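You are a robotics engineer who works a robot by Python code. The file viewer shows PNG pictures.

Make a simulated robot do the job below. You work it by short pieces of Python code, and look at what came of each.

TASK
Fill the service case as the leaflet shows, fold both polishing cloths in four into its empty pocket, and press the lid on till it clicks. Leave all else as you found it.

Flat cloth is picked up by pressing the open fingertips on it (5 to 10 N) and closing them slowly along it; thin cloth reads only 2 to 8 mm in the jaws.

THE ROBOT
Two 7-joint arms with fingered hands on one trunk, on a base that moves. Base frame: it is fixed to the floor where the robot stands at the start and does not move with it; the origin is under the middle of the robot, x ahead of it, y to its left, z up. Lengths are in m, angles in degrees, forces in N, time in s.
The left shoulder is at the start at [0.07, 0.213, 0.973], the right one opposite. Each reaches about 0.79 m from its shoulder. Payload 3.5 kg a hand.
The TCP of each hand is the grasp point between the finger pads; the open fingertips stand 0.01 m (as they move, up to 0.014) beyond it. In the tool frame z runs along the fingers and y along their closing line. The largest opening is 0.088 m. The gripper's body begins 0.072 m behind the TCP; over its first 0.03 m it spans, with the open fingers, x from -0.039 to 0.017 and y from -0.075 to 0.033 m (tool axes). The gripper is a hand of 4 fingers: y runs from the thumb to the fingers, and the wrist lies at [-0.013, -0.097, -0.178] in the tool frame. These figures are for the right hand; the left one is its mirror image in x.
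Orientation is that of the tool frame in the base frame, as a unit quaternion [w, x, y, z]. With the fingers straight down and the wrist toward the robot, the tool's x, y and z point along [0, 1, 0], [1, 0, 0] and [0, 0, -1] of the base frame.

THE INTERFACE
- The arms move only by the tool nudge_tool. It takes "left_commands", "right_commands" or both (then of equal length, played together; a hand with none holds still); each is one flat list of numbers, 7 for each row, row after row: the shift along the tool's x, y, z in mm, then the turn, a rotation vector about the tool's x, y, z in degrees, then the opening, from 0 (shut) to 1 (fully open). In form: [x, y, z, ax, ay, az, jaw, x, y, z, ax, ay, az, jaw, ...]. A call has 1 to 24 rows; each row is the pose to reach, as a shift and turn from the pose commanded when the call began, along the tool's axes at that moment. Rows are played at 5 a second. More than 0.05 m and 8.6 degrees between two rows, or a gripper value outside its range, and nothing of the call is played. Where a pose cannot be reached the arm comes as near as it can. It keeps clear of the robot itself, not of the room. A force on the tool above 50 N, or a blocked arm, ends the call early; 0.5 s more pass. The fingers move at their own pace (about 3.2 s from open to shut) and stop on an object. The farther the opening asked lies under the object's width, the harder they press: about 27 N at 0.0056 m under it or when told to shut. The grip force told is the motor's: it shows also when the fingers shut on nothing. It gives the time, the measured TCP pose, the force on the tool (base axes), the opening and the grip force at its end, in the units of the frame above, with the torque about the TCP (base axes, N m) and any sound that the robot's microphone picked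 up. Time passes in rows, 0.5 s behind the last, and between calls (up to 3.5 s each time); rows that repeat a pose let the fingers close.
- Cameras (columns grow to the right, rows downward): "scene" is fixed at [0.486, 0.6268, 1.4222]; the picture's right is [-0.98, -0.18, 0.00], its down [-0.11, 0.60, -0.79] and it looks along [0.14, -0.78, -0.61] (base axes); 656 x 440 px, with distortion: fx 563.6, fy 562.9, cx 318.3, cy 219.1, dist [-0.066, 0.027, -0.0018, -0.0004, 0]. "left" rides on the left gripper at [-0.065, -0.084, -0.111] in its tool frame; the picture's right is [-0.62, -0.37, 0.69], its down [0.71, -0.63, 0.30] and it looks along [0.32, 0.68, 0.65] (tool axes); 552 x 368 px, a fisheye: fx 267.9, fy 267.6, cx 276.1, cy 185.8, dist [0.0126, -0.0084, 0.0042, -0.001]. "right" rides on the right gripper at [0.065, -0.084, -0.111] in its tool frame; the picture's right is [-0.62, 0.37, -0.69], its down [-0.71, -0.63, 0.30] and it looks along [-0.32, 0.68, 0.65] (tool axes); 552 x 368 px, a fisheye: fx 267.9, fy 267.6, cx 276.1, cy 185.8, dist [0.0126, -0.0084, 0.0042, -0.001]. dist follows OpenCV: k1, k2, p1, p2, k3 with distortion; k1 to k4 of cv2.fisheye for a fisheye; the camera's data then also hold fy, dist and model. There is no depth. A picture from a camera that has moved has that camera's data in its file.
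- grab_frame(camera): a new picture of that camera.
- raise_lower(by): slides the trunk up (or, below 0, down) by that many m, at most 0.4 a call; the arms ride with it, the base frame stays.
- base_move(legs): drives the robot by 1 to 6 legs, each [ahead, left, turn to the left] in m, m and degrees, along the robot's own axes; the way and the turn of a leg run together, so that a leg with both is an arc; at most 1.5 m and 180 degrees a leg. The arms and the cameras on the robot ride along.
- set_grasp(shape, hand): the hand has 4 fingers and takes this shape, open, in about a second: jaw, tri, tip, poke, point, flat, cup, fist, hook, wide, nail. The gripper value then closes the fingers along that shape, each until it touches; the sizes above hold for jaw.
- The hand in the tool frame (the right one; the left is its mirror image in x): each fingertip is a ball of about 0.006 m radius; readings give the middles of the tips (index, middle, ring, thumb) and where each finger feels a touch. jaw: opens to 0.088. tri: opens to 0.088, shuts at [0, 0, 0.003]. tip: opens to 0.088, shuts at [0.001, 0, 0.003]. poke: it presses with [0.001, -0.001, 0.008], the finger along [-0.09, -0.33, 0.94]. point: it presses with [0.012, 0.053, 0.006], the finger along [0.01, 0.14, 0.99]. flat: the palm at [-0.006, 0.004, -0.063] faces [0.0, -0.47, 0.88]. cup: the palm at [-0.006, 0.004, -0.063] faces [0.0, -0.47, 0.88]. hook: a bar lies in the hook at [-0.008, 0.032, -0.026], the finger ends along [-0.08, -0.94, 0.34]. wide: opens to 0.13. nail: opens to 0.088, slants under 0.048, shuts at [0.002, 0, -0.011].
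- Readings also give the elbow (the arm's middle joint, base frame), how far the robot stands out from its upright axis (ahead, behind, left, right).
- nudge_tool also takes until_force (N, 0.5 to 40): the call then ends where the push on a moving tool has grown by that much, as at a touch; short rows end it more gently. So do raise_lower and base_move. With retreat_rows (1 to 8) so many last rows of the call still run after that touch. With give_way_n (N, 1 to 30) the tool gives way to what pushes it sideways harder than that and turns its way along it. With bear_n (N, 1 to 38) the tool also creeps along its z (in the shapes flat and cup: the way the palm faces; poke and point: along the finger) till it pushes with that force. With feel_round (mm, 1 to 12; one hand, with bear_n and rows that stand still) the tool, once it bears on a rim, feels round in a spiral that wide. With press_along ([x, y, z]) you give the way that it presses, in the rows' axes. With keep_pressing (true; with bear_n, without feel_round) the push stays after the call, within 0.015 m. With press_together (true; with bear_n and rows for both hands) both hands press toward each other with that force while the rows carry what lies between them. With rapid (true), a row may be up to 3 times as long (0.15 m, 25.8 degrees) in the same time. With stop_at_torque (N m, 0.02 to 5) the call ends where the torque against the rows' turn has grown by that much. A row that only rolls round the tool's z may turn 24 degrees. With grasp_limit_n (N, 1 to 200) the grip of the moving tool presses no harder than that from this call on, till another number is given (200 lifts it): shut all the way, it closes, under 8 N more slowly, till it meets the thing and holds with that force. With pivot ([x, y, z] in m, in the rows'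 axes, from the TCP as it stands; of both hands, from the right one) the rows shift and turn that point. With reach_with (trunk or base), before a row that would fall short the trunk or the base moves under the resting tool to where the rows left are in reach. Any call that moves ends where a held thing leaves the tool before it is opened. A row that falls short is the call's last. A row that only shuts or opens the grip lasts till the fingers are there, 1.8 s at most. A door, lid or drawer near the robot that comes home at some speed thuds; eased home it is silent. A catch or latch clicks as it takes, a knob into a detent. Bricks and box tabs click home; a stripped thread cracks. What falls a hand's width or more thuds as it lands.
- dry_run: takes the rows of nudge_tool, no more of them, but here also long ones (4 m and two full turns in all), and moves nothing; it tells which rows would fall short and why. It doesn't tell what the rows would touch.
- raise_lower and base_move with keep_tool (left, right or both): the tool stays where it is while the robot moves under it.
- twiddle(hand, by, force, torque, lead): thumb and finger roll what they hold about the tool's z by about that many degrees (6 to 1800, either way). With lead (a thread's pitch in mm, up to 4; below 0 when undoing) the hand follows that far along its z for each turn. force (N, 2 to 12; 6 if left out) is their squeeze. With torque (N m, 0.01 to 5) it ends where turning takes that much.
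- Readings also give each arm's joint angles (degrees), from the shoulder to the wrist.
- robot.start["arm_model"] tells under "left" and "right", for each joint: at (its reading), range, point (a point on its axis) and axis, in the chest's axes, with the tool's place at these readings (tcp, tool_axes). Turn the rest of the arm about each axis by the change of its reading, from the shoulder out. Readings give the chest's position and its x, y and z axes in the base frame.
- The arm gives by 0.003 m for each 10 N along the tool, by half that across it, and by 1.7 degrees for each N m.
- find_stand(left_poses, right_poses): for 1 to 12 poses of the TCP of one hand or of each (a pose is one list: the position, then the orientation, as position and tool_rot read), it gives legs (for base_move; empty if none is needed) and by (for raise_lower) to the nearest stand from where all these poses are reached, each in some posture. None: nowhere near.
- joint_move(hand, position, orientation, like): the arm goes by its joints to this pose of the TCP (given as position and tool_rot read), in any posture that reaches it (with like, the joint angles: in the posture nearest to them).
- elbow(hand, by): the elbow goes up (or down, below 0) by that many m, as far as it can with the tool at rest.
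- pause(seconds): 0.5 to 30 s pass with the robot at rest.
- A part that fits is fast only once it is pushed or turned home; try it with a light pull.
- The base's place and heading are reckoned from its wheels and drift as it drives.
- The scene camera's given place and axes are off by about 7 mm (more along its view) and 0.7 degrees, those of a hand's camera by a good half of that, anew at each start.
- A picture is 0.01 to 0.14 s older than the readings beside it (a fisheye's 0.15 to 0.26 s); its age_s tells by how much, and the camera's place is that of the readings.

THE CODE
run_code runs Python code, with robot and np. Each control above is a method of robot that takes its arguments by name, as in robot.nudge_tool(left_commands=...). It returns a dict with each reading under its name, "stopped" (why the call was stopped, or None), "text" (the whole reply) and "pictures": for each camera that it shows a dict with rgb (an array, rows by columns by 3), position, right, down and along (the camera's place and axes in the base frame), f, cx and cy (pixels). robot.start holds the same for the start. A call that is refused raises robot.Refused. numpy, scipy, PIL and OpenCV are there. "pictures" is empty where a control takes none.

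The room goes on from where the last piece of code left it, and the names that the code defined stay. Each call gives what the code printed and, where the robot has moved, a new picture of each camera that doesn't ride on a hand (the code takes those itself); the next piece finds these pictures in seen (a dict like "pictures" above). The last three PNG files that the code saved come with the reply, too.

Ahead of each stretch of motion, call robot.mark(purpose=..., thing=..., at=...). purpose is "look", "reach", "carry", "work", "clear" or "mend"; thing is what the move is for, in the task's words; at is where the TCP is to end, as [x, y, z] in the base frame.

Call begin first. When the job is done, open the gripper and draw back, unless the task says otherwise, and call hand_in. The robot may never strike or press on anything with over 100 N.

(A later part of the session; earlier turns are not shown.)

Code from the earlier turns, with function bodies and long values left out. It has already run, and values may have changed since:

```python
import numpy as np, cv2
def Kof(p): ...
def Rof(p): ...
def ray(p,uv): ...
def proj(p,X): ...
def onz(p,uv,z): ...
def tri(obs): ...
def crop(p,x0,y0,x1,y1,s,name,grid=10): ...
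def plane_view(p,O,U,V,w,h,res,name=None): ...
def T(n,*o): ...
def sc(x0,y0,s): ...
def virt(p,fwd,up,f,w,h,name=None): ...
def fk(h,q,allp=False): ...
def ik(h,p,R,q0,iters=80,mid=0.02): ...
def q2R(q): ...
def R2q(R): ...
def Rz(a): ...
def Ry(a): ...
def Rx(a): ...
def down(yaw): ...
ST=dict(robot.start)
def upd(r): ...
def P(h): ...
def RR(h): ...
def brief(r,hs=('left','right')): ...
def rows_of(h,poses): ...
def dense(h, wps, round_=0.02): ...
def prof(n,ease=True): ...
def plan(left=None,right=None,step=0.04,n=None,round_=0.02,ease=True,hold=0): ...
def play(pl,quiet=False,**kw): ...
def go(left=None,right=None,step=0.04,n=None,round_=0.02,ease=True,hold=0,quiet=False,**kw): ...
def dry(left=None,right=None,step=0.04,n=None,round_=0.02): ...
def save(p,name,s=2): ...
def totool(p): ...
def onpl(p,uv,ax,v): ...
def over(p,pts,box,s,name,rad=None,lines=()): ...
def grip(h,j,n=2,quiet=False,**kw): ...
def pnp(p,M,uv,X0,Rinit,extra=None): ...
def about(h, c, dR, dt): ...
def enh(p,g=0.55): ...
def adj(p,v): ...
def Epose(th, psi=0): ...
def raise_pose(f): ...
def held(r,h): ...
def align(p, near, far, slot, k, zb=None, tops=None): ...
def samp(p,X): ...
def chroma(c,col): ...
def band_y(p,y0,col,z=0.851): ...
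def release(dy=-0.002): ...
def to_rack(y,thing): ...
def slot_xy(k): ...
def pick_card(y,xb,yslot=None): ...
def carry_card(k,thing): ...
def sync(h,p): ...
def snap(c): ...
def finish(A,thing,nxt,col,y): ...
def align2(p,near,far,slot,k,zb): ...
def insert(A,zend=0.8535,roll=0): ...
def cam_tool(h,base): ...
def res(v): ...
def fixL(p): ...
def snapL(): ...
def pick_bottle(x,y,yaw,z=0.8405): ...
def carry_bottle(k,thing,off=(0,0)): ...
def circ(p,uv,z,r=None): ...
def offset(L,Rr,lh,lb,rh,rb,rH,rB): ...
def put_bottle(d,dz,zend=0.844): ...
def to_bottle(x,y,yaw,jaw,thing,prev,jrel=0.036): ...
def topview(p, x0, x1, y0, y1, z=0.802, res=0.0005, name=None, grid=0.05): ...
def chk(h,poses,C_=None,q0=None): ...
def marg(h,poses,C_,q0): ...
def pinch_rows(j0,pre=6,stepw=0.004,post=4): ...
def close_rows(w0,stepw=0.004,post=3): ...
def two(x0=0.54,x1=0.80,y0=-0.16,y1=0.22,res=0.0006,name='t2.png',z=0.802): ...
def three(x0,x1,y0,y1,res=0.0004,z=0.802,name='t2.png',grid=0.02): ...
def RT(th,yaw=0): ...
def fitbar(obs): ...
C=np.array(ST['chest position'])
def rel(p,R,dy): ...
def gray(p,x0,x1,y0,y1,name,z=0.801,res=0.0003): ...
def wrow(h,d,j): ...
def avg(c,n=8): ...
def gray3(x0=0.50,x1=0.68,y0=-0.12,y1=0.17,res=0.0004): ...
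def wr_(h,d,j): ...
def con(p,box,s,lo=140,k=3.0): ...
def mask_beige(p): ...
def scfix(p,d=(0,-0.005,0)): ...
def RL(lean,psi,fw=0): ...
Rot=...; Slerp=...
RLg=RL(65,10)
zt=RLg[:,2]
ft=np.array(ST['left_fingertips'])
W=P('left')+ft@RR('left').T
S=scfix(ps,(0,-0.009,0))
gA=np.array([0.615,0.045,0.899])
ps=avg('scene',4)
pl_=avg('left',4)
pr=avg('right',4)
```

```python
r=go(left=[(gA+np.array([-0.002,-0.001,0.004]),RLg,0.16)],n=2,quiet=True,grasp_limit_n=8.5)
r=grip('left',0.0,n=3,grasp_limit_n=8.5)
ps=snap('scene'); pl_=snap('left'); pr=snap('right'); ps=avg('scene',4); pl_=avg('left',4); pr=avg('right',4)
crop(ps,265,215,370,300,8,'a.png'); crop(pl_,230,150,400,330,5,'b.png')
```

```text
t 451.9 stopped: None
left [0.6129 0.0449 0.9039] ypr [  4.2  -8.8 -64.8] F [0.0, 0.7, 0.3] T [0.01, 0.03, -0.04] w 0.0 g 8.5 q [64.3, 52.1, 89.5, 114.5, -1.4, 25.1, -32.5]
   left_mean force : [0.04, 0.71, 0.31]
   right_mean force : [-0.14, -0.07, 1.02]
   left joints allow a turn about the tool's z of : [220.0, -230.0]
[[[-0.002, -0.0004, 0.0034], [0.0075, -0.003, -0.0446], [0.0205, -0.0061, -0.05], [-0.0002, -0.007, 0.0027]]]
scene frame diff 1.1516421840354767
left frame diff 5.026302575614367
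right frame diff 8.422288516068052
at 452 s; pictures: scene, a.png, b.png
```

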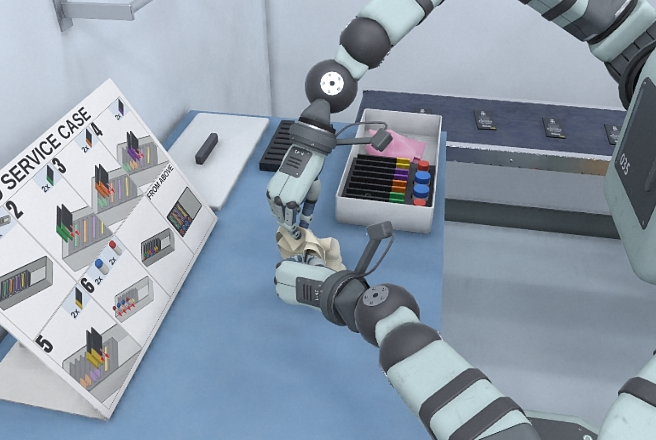

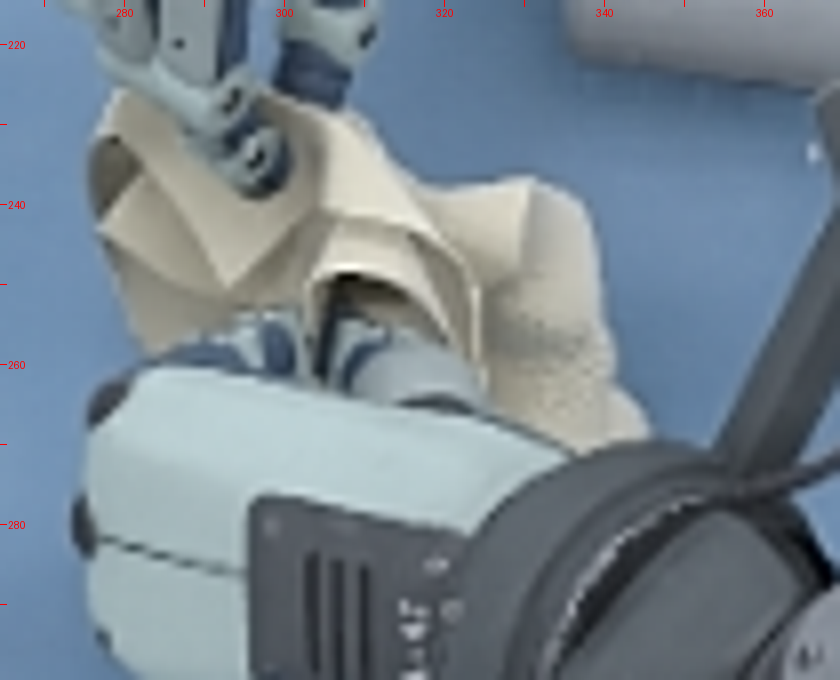

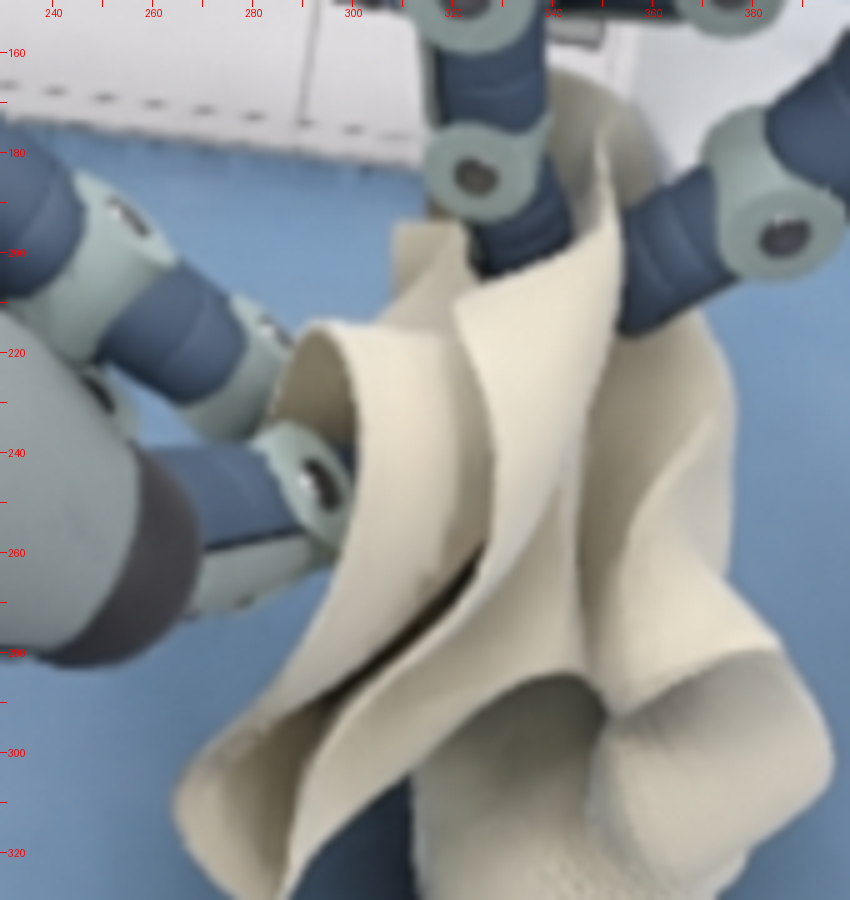

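```python
print(r['text'])
crop(pr,130,110,320,270,5,'c.png')
```

```text
time: 451.9
left_position: [0.6129, 0.0449, 0.9039]
left_tool_rot: [0.411, 0.543, 0.645, -0.347]
left_ft_force: [0.0, 0.7, 0.3]
left_mean force: [0.04, 0.71, 0.31]
left_torque: [0.01, 0.03, -0.04]
left_width: 0.0
left_gripper_force: 8.5
left_shape: tip
left_fingertips: [[-0.002, -0.0004, 0.0034], [0.0075, -0.003, -0.0446], [0.0205, -0.0061, -0.05], [-0.0002, -0.007, 0.0027]]
left_joint angles: [64.3, 52.1, 89.5, 114.5, -1.4, 25.1, -32.5]
left_elbow: [0.3418, 0.44, 1.0401]
right_position: [0.6226, 0.0207, 0.9297]
right_tool_rot: [0.001, 0.216, 0.976, 0.0]
right_ft_force: [-0.2, 0.0, 1.0]
right_mean force: [-0.14, -0.07, 1.02]
right_torque: [-0.07, -0.01, -0.02]
right_width: 0.0122
right_gripper_force: 8.0
right_shape: tip
right_fingertips: [[0.0023, 0.0062, 0.0015], [-0.007, -0.0021, -0.0489], [-0.0225, -0.0036, -0.055], [0.0014, -0.0079, -0.0001]]
right_joint angles: [124.4, 10.3, 37.0, 91.1, 5.1, -18.5, -59.8]
right_elbow: [0.409, -0.2371, 1.2761]
left joints allow a turn about the tool's z of: [220.0, -230.0]
trunk travel left (down, up): [-0.692, 0.148]
robot x, y, heading: [0.0817, 0.0147, -0.7]
stands out: [0.58, 0.26, 0.49, 0.32]
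chest position: [0.0894, 0.0143, 1.129]
chest axes: [[1.0, -0.0069, -0.0035], [0.0069, 1.0, -0.0007], [0.0035, 0.0007, 1.0]]
at 452 s; pictures: c.png
```

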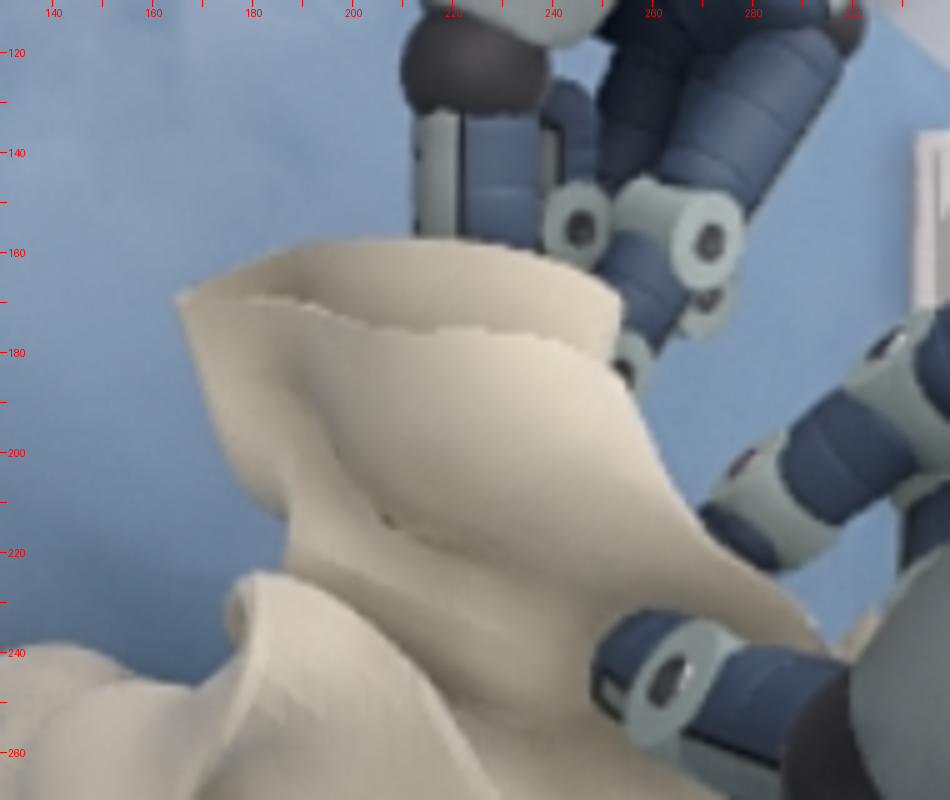

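```python
r=go(left=[(P('left')+np.array([0.004,0.016,0.0]),None,0.0)],n=2,hold=1)
print(ST['left_fingertips'])
ps=snap('scene'); pl_=snap('left'); pr=snap('right'); ps=avg('scene',4); pl_=avg('left',4); pr=avg('right',4)
crop(ps,265,215,370,300,8,'a.png'); crop(pl_,230,150,400,330,5,'b.png'); crop(pr,130,110,320,270,5,'c.png')
```

```text
t 453.0 stopped: None
left [0.6168 0.0605 0.9042] ypr [  4.4  -8.9 -64.7] F [0.0, -0.1, 0.5] T [0.04, 0.04, -0.03] w 0.0 g 9.2 q [64.8, 54.3, 89.2, 113.9, -1.1, 22.4, -32.0]
   left joints allow a turn about the tool's z of : [210.0, -240.0]
[[-0.002, -0.0004, 0.0034], [0.007, -0.0018, -0.0491], [0.0205, -0.0046, -0.0544], [-0.0002, -0.007, 0.0027]]
scene frame diff 1.149562315225425
left frame diff 1.8864045106070153
right frame diff 11.217855689455996
at 453 s; pictures: scene, a.png, b.png, c.png
```

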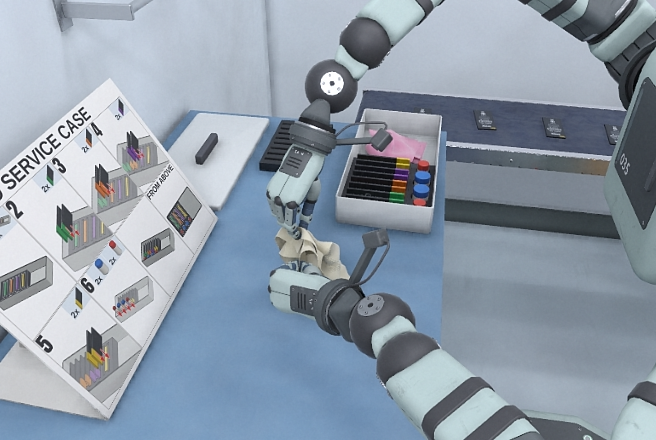

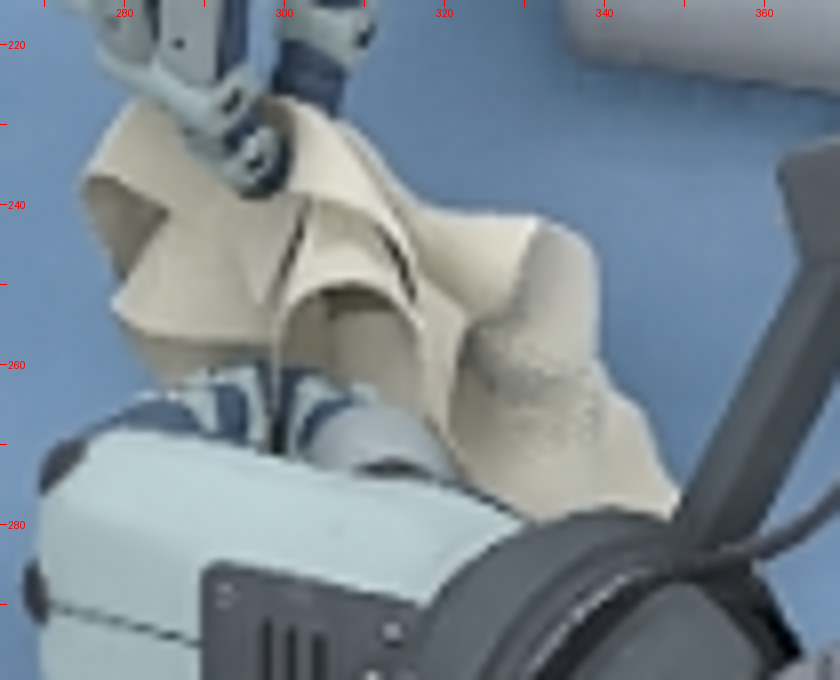

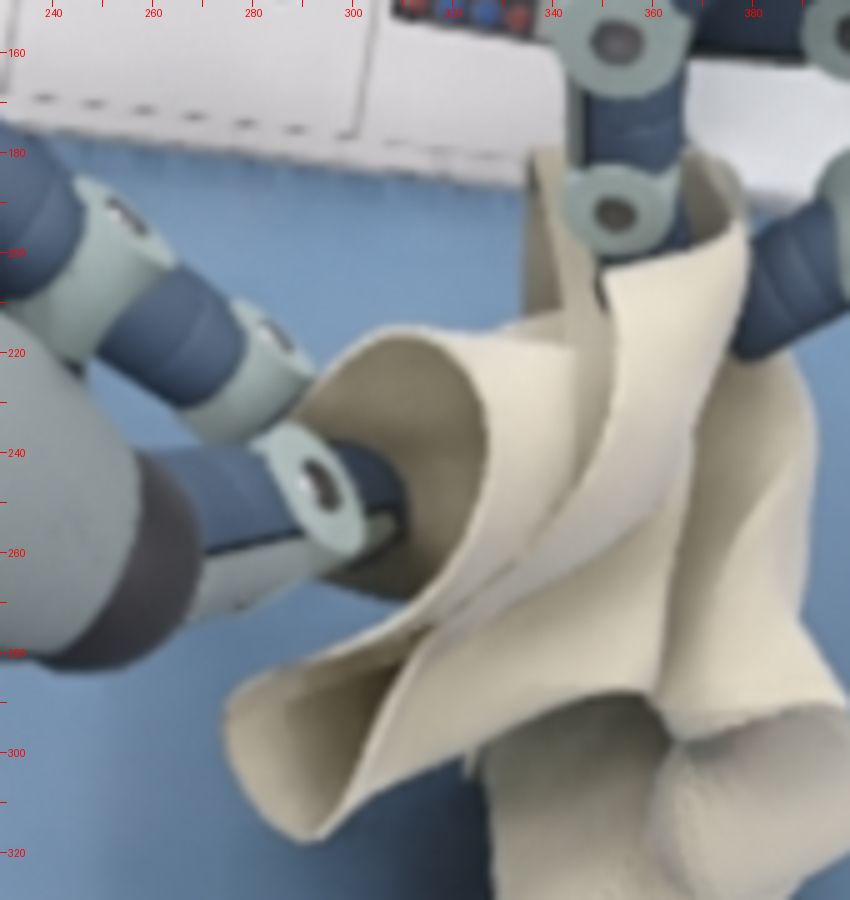

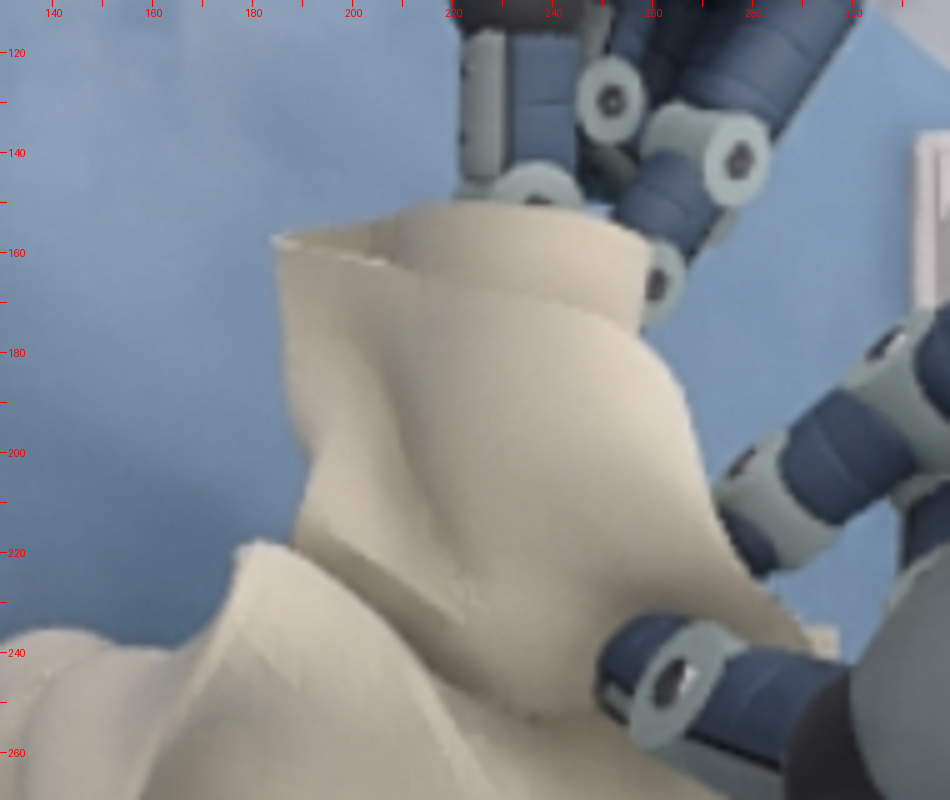

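```python
robot.mark(purpose='mend',thing='beige polishing cloth',at=[0.61,0.10,1.13])
r=grip('right',0.36,n=2,quiet=True)
def RRl(lean,psi,fw=0): return Rz(psi)@Ry(-fw)@Rx(lean)@down(0)
L=[((0.615,0.085,0.92),RL(55,8),0.0),((0.61,0.10,1.01),RL(10,0,15),0.0)]
R_=[((0.622,0.0,0.96),down(60),0.36),((0.61,-0.07,0.945),RRl(25,25),0.36),((0.60,-0.08,0.90),RRl(45,5),0.36)]
pl=plan(left=L,right=R_,step=0.045)
print(len(pl['left']), marg('left',[(p,R) for p,R,j in pl['left']],C,ST['left_joint angles']), marg('right',[(p,R) for p,R,j in pl['right']],C,ST['right_joint angles']))
r=play(pl)
if not r['stopped']:
    r=upd(robot.raise_lower(by=0.12)); brief(r,('left','right')); C=np.array(ST['chest position']); print(C)
ps=snap('scene'); pl_=snap('left'); pr=snap('right'); ps=avg('scene',4); pl_=avg('left',4); pr=avg('right',4)
crop(ps,200,100,420,340,4,'a.png'); save(pl_,'b.png'); save(pr,'c.png')
```

```text
12 (np.float64(21.8), (9, 3), 30) (np.float64(32.1), (11, 3), 16)
t 457.8 stopped: None
left [0.6096 0.0983 1.01  ] ypr [ -2.4 -15.1 -10. ] F [0.2, 0.4, 0.0] T [-0.02, 0.04, -0.05] w 0.0 g 8.5 q [110.9, 35.9, 85.5, 121.8, 75.0, 33.3, -3.5]
right [ 0.5994 -0.0794  0.899 ] ypr [ 3.7  3.5 45.1] F [1.1, -1.8, 0.4] T [0.1, 0.07, 0.22] w 0.0289 g 0.1 q [113.0, 46.9, 38.0, 112.5, -3.0, 7.5, -23.5]
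   left joints allow a turn about the tool's z of : [210.0, -130.0]
   right joints allow a turn about the tool's z of : [250.0, -210.0]
t 459.9 stopped: None
left [0.6103 0.0981 1.1291] ypr [ -2.4 -15.   -9.9] F [0.2, 0.3, -0.1] T [-0.02, 0.01, -0.04] w 0.0 g 8.1 q [110.8, 35.9, 85.5, 121.9, 75.0, 33.5, -3.4]
right [ 0.6004 -0.0803  1.0186] ypr [ 3.6  3.5 45.1] F [1.1, -1.7, 0.5] T [0.09, 0.08, 0.22] w 0.0289 g 0.0 q [112.7, 47.1, 38.4, 112.4, -2.6, 7.4, -23.8]
[0.0898 0.0129 1.2493]
scene frame diff 1.2814278455284553
left frame diff 1.3065548860533502
right frame diff 2.656369788384793
at 460 s; pictures: scene, a.png, b.png, c.png
```

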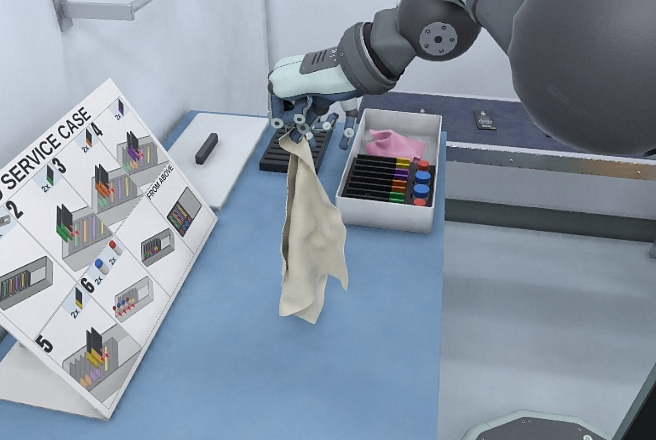

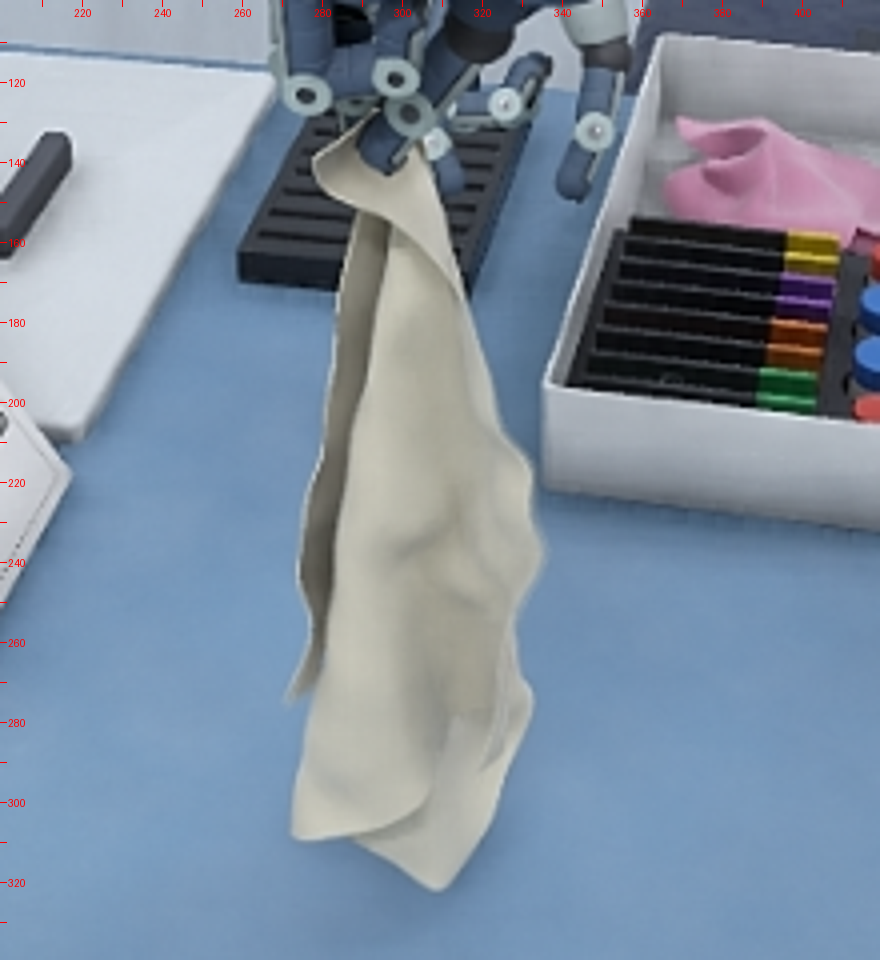

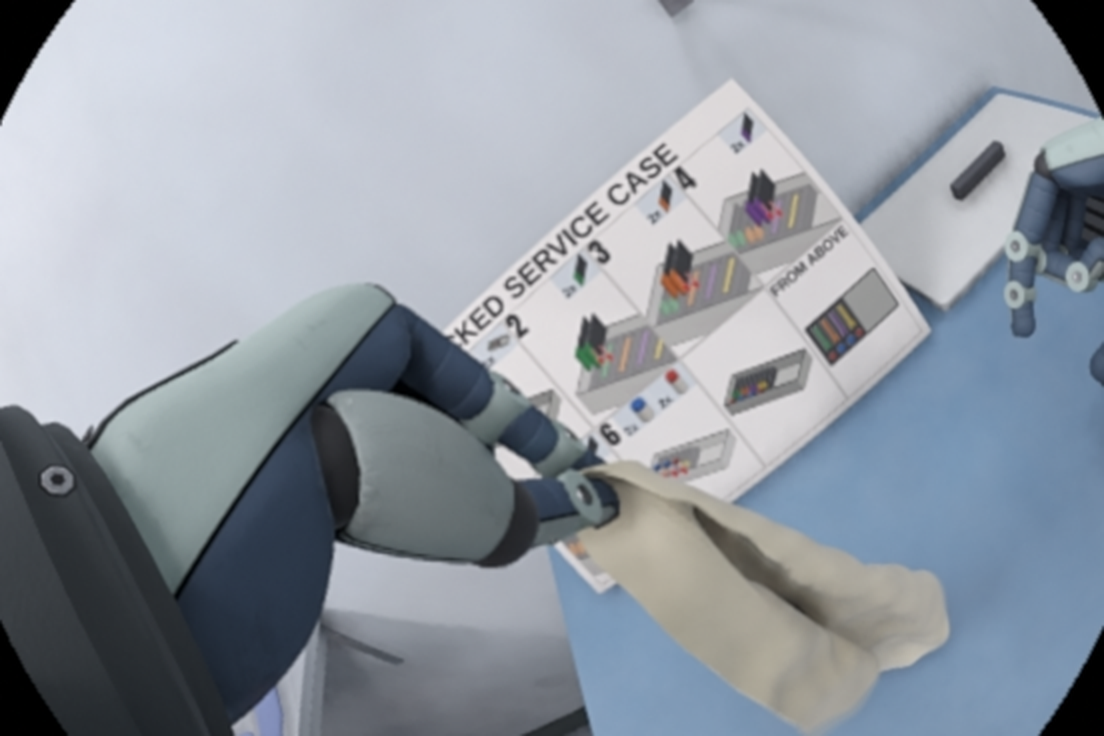

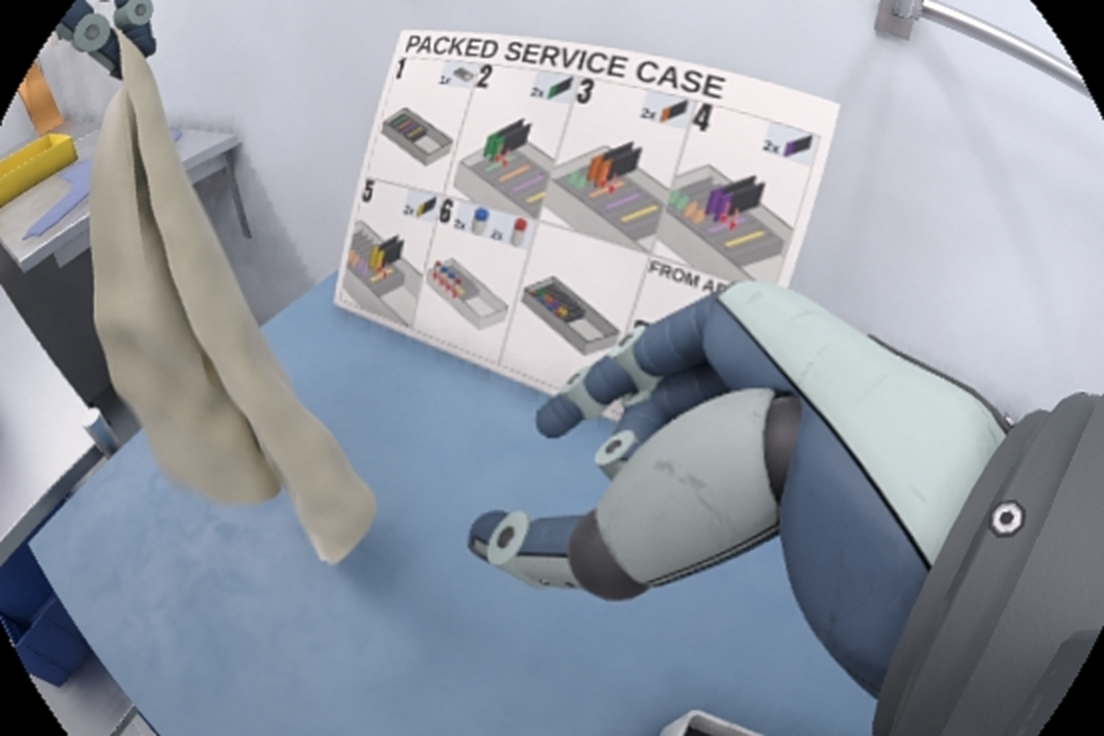

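```python
ps=snap('scene'); pl_=snap('left'); pr=snap('right'); ps=avg('scene',4); pl_=avg('left',4); pr=avg('right',4)
crop(ps,240,120,380,340,5,'a.png'); crop(pl_,270,210,500,368,4,'b.png'); crop(pr,20,0,230,310,3,'c.png')
```

```text
scene frame diff 1.1492331855136733
left frame diff 4.685530875866415
right frame diff 6.437639479626129
at 462 s; pictures: a.png, b.png, c.png
```

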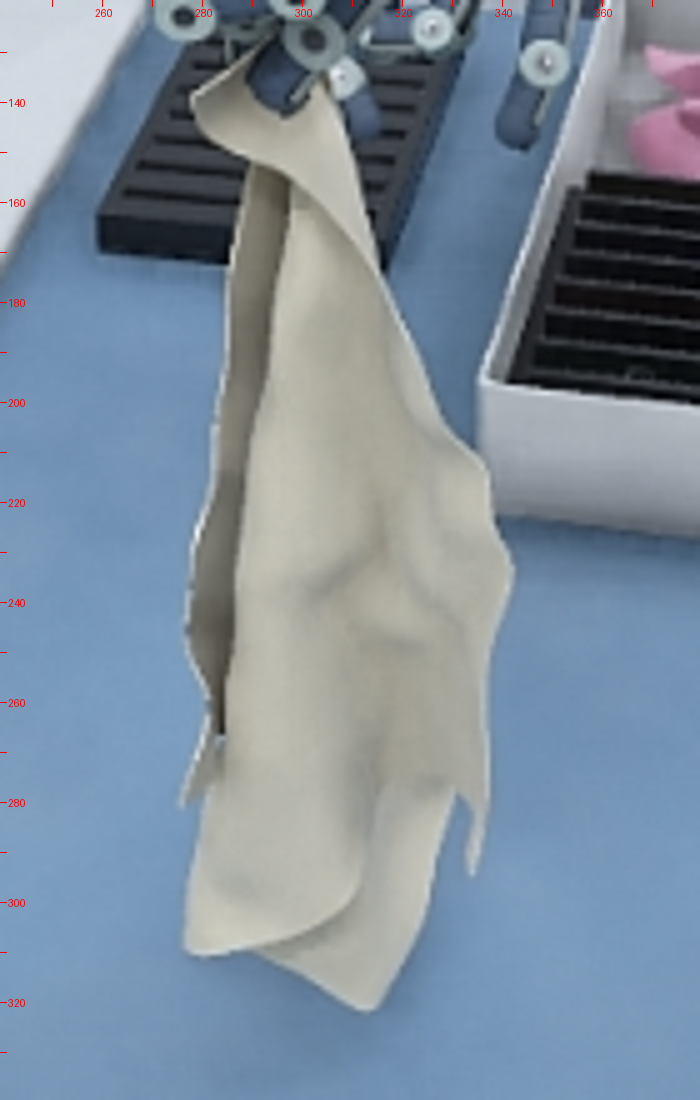

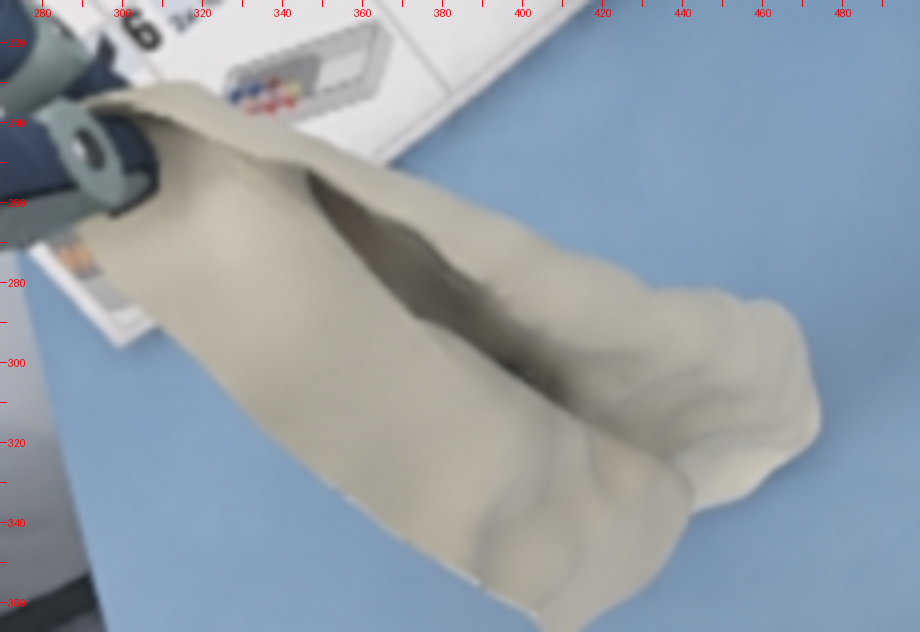

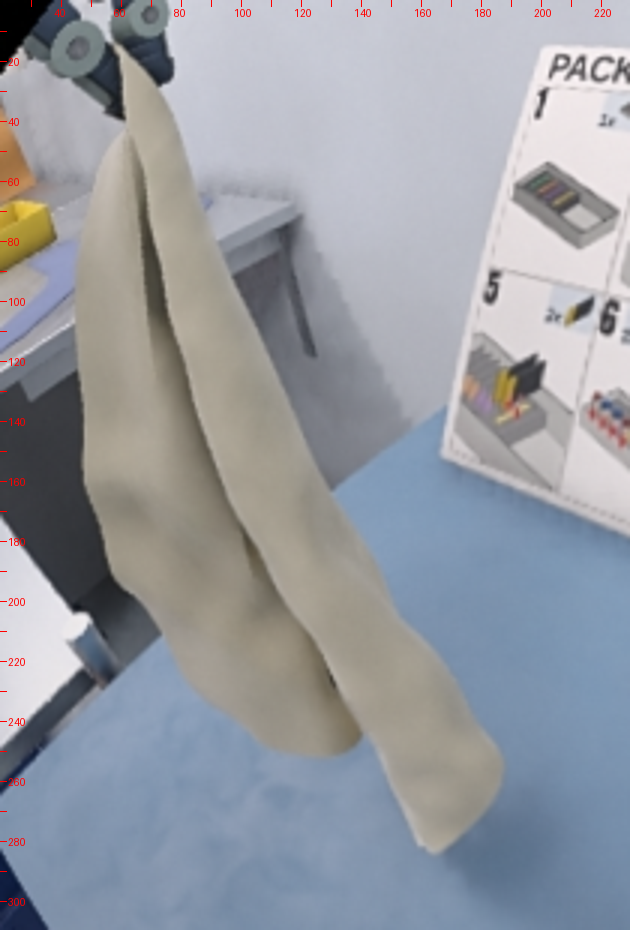

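```python
def onsph(p,uv,c,rad):
    d=ray(p,uv)[0]; o=np.array(p['position'])-c; b=o@d; disc=b*b-(o@o-rad*rad); return np.array(p['position'])+d*(-b+np.sqrt(disc))
S=scfix(ps,(0,-0.007,0))
for uv in [(275.5,281),(334,294),(313,321)]:
    print(uv,[onsph(S,uv,P('left'),rr).round(3) for rr in (0.21,0.225,0.24,0.31)])
X,e=tri([(S,(313,321)),(pr,(164,283))]); print('D?',X,e)
X,e=tri([(S,(276.5,310)),(pr,(130,251))]); print(X,e)
q0=ST['left_joint angles']
for yw in (-120,-140,-160):
    sl=Slerp([0,1],Rot.from_matrix([RR('left'),down(yw)]))
    poses=[(P('left')*(1-t)+t*np.array([0.57,0.10,1.125]),sl(t).as_matrix()) for t in np.linspace(0.1,1,10)]
    print(yw,marg('left',poses,C,q0))
for psi in (10,25,40):
    print(psi,marg('right',[((0.58,0.0,0.96),RRl(50,psi)),((0.55,0.07,0.90),RRl(50,psi))],C,ST['right_joint angles']))
```

```text
(275.5, 281) [array([0.632, 0.117, 0.922]), array([0.637, 0.102, 0.906]), array([0.641, 0.087, 0.892]), array([0.658, 0.027, 0.832])]
(334, 294) [array([0.554, 0.136, 0.931]), array([0.556, 0.117, 0.912]), array([0.559, 0.101, 0.895]), array([0.568, 0.036, 0.829])]
(313, 321) [array([0.567, 0.203, 0.953]), array([0.573, 0.175, 0.922]), array([0.576, 0.155, 0.899]), array([0.59 , 0.086, 0.821])]
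D? [0.5914 0.0723 0.8051] [array([0.8, 0.2]), array([ 0.5, -0.7])]
[0.6107 0.1158 0.8609] [array([17.,  5.]), array([  9.5, -14.3])]
-120 (np.float64(21.7), (0, 3), 19)
-140 (np.float64(21.7), (0, 3), 10)
-160 (np.float64(19.8), (9, 5), 6)
10 (np.float64(38.1), (0, 3), 25)
25 (np.float64(46.4), (1, 1), 23)
40 (np.float64(42.5), (1, 1), 20)
at 462 s; pictures: none, as the robot has not moved
```

```python
robot.mark(purpose='mend',thing='beige polishing cloth, second corner',at=[0.585,-0.01,0.955])
sl=Slerp([0,1],Rot.from_matrix([RR('left'),down(-145)]))
L=[((0.60,0.10,1.145),sl(0.25).as_matrix(),0.0),((0.575,0.10,1.145),sl(0.85).as_matrix(),0.0),((0.57,0.10,1.12),down(-145),0.0)]
R_=[((0.585,-0.02,0.96),RRl(50,22),0.36)]
pl=plan(left=L,right=R_,step=0.045,hold=2)
print(len(pl['left']))
r=play(pl)
ps=snap('scene'); pl_=snap('left'); pr=snap('right')
save(pr,'c.png')
```

```text
23
t 467.9 stopped: None
left [0.5693 0.1007 1.1202] ypr [-144.9    0.    -0. ] F [0.3, 0.3, 0.0] T [-0.04, 0.03, 0.02] w 0.0 g 9.3 q [126.0, 9.5, 39.0, 71.2, 36.5, -83.3, -154.5]
right [ 0.5859 -0.0195  0.9607] ypr [14.3 16.7 48. ] F [0.8, -1.9, 0.6] T [0.06, 0.03, 0.15] w 0.0289 g 0.1 q [97.9, 35.7, 40.7, 97.2, -13.9, -8.1, -30.1]
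   left_mean force : [0.29, 0.27, 0.0]
   right_mean force : [0.77, -1.89, 0.7]
   left joints allow a turn about the tool's z of : [70.0, -220.0]
   right joints allow a turn about the tool's z of : [160.0, -80.0]
at 468 s; pictures: scene, c.png
```

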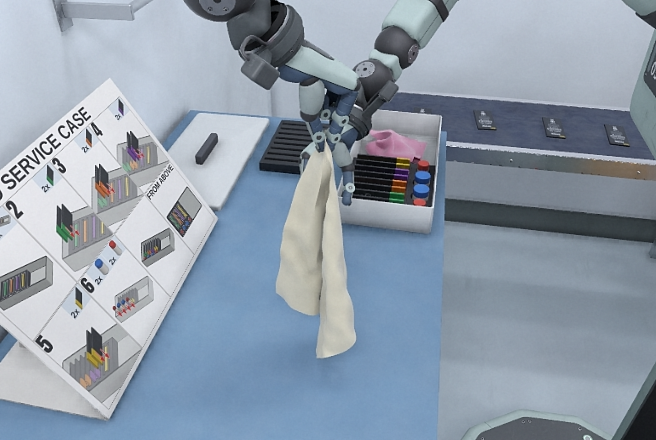

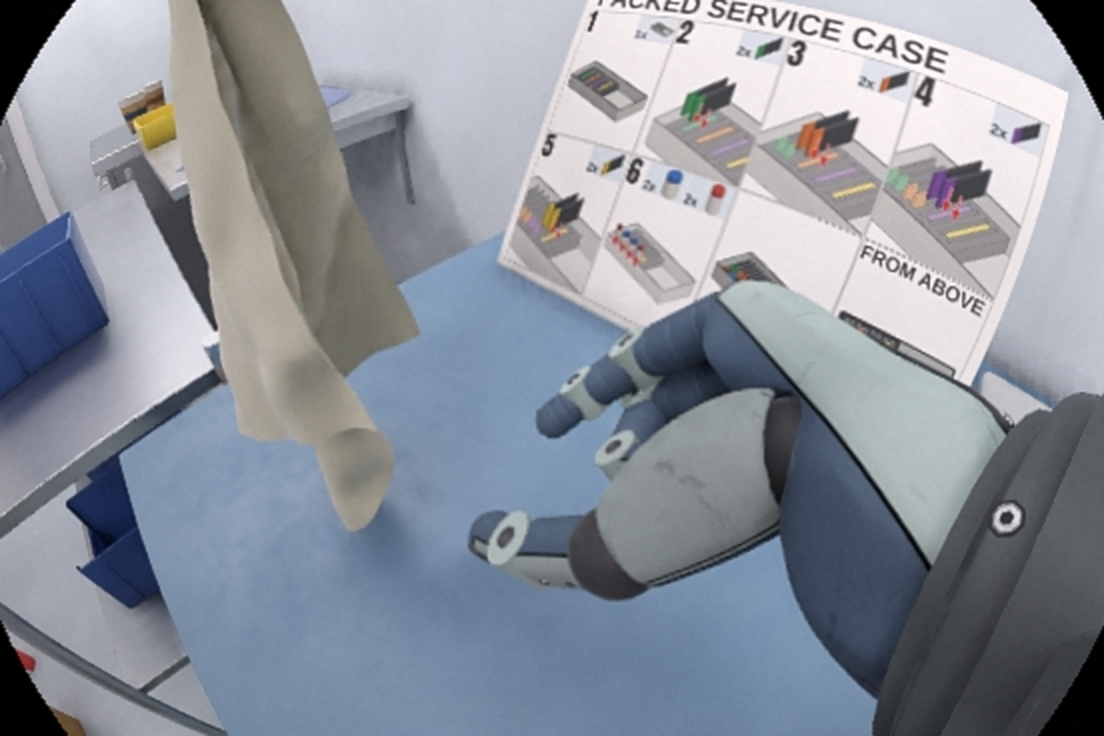

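```python
ps=snap('scene'); pl_=snap('left'); pr=snap('right'); ps=avg('scene',4); pl_=avg('left',4); pr=avg('right',4)
crop(ps,260,120,420,350,4,'a.png'); save(pl_,'b.png'); save(pr,'c.png')
```

```text
scene frame diff 1.1672752679231337
left frame diff 1.1225024942239026
right frame diff 4.731465619092628
at 469 s; pictures: a.png, b.png, c.png
```

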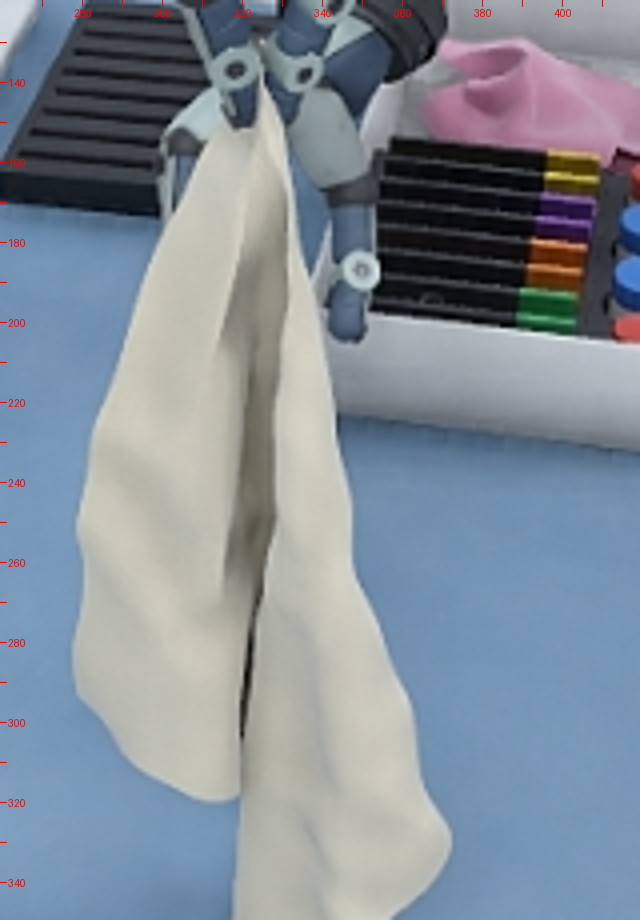

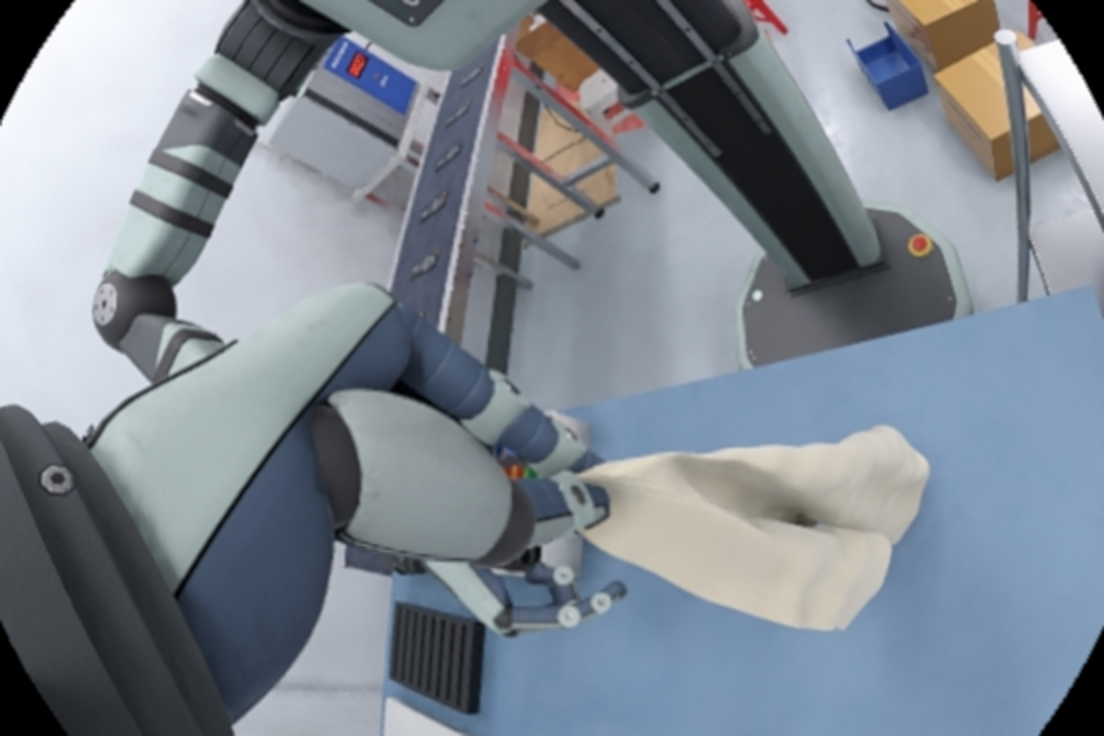

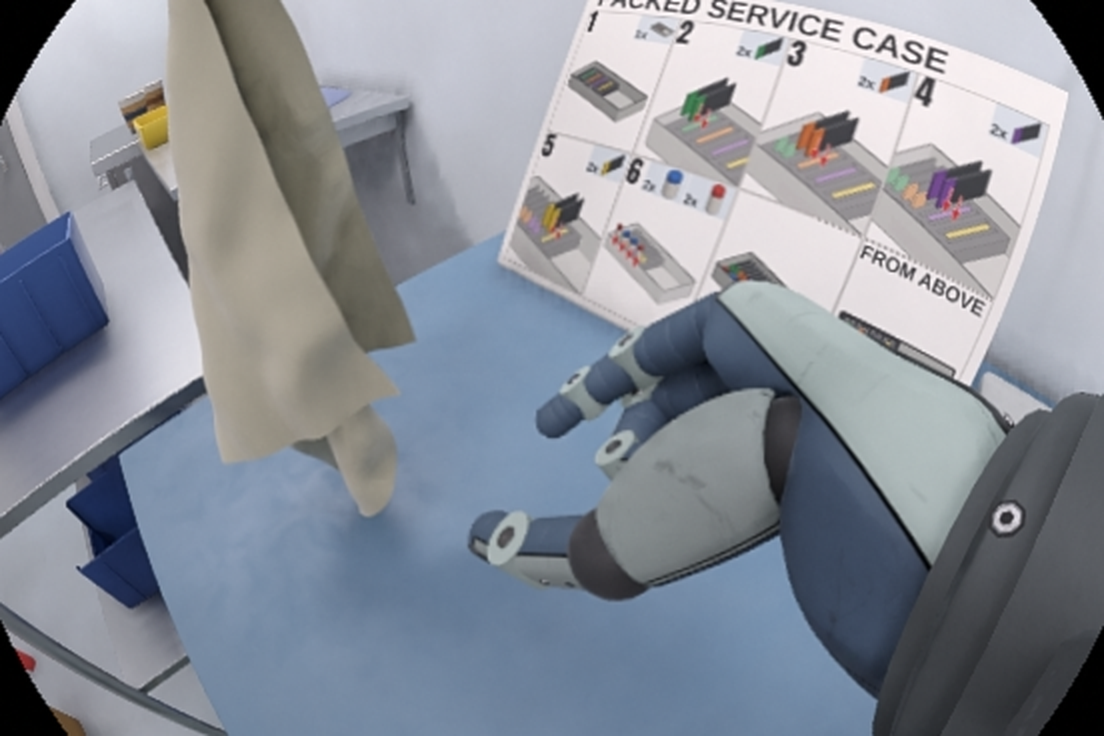

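```python
r=go(left=[((0.57,0.10,1.088),down(-145),0.0)],step=0.012,hold=2)
```

```text
t 472.0 stopped: None
left [0.5681 0.1    1.0874] ypr [-145.4   -0.1    0.1] F [0.1, 0.3, 0.1] T [-0.05, 0.0, 0.03] w 0.0 g 9.0 q [123.2, 10.0, 37.3, 73.6, 29.0, -79.1, -150.0]
   left_mean force : [0.24, -0.02, -0.18]
   right_mean force : [0.85, -1.85, 0.73]
   left joints allow a turn about the tool's z of : [60.0, -230.0]
at 472 s; pictures: scene
```

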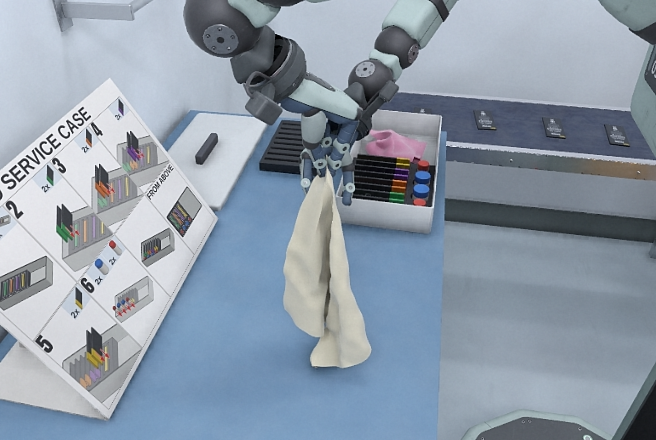

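```python
ps=snap('scene'); pl_=snap('left'); pr=snap('right'); ps=avg('scene',4); pl_=avg('left',4); pr=avg('right',4)
crop(ps,260,140,420,380,4,'a.png'); save(pl_,'b.png'); crop(pr,70,0,330,320,3,'c.png')
```

```text
scene frame diff 1.1883545824094606
left frame diff 1.2906148261919765
right frame diff 10.044223246166771
at 473 s; pictures: a.png, b.png, c.png
```

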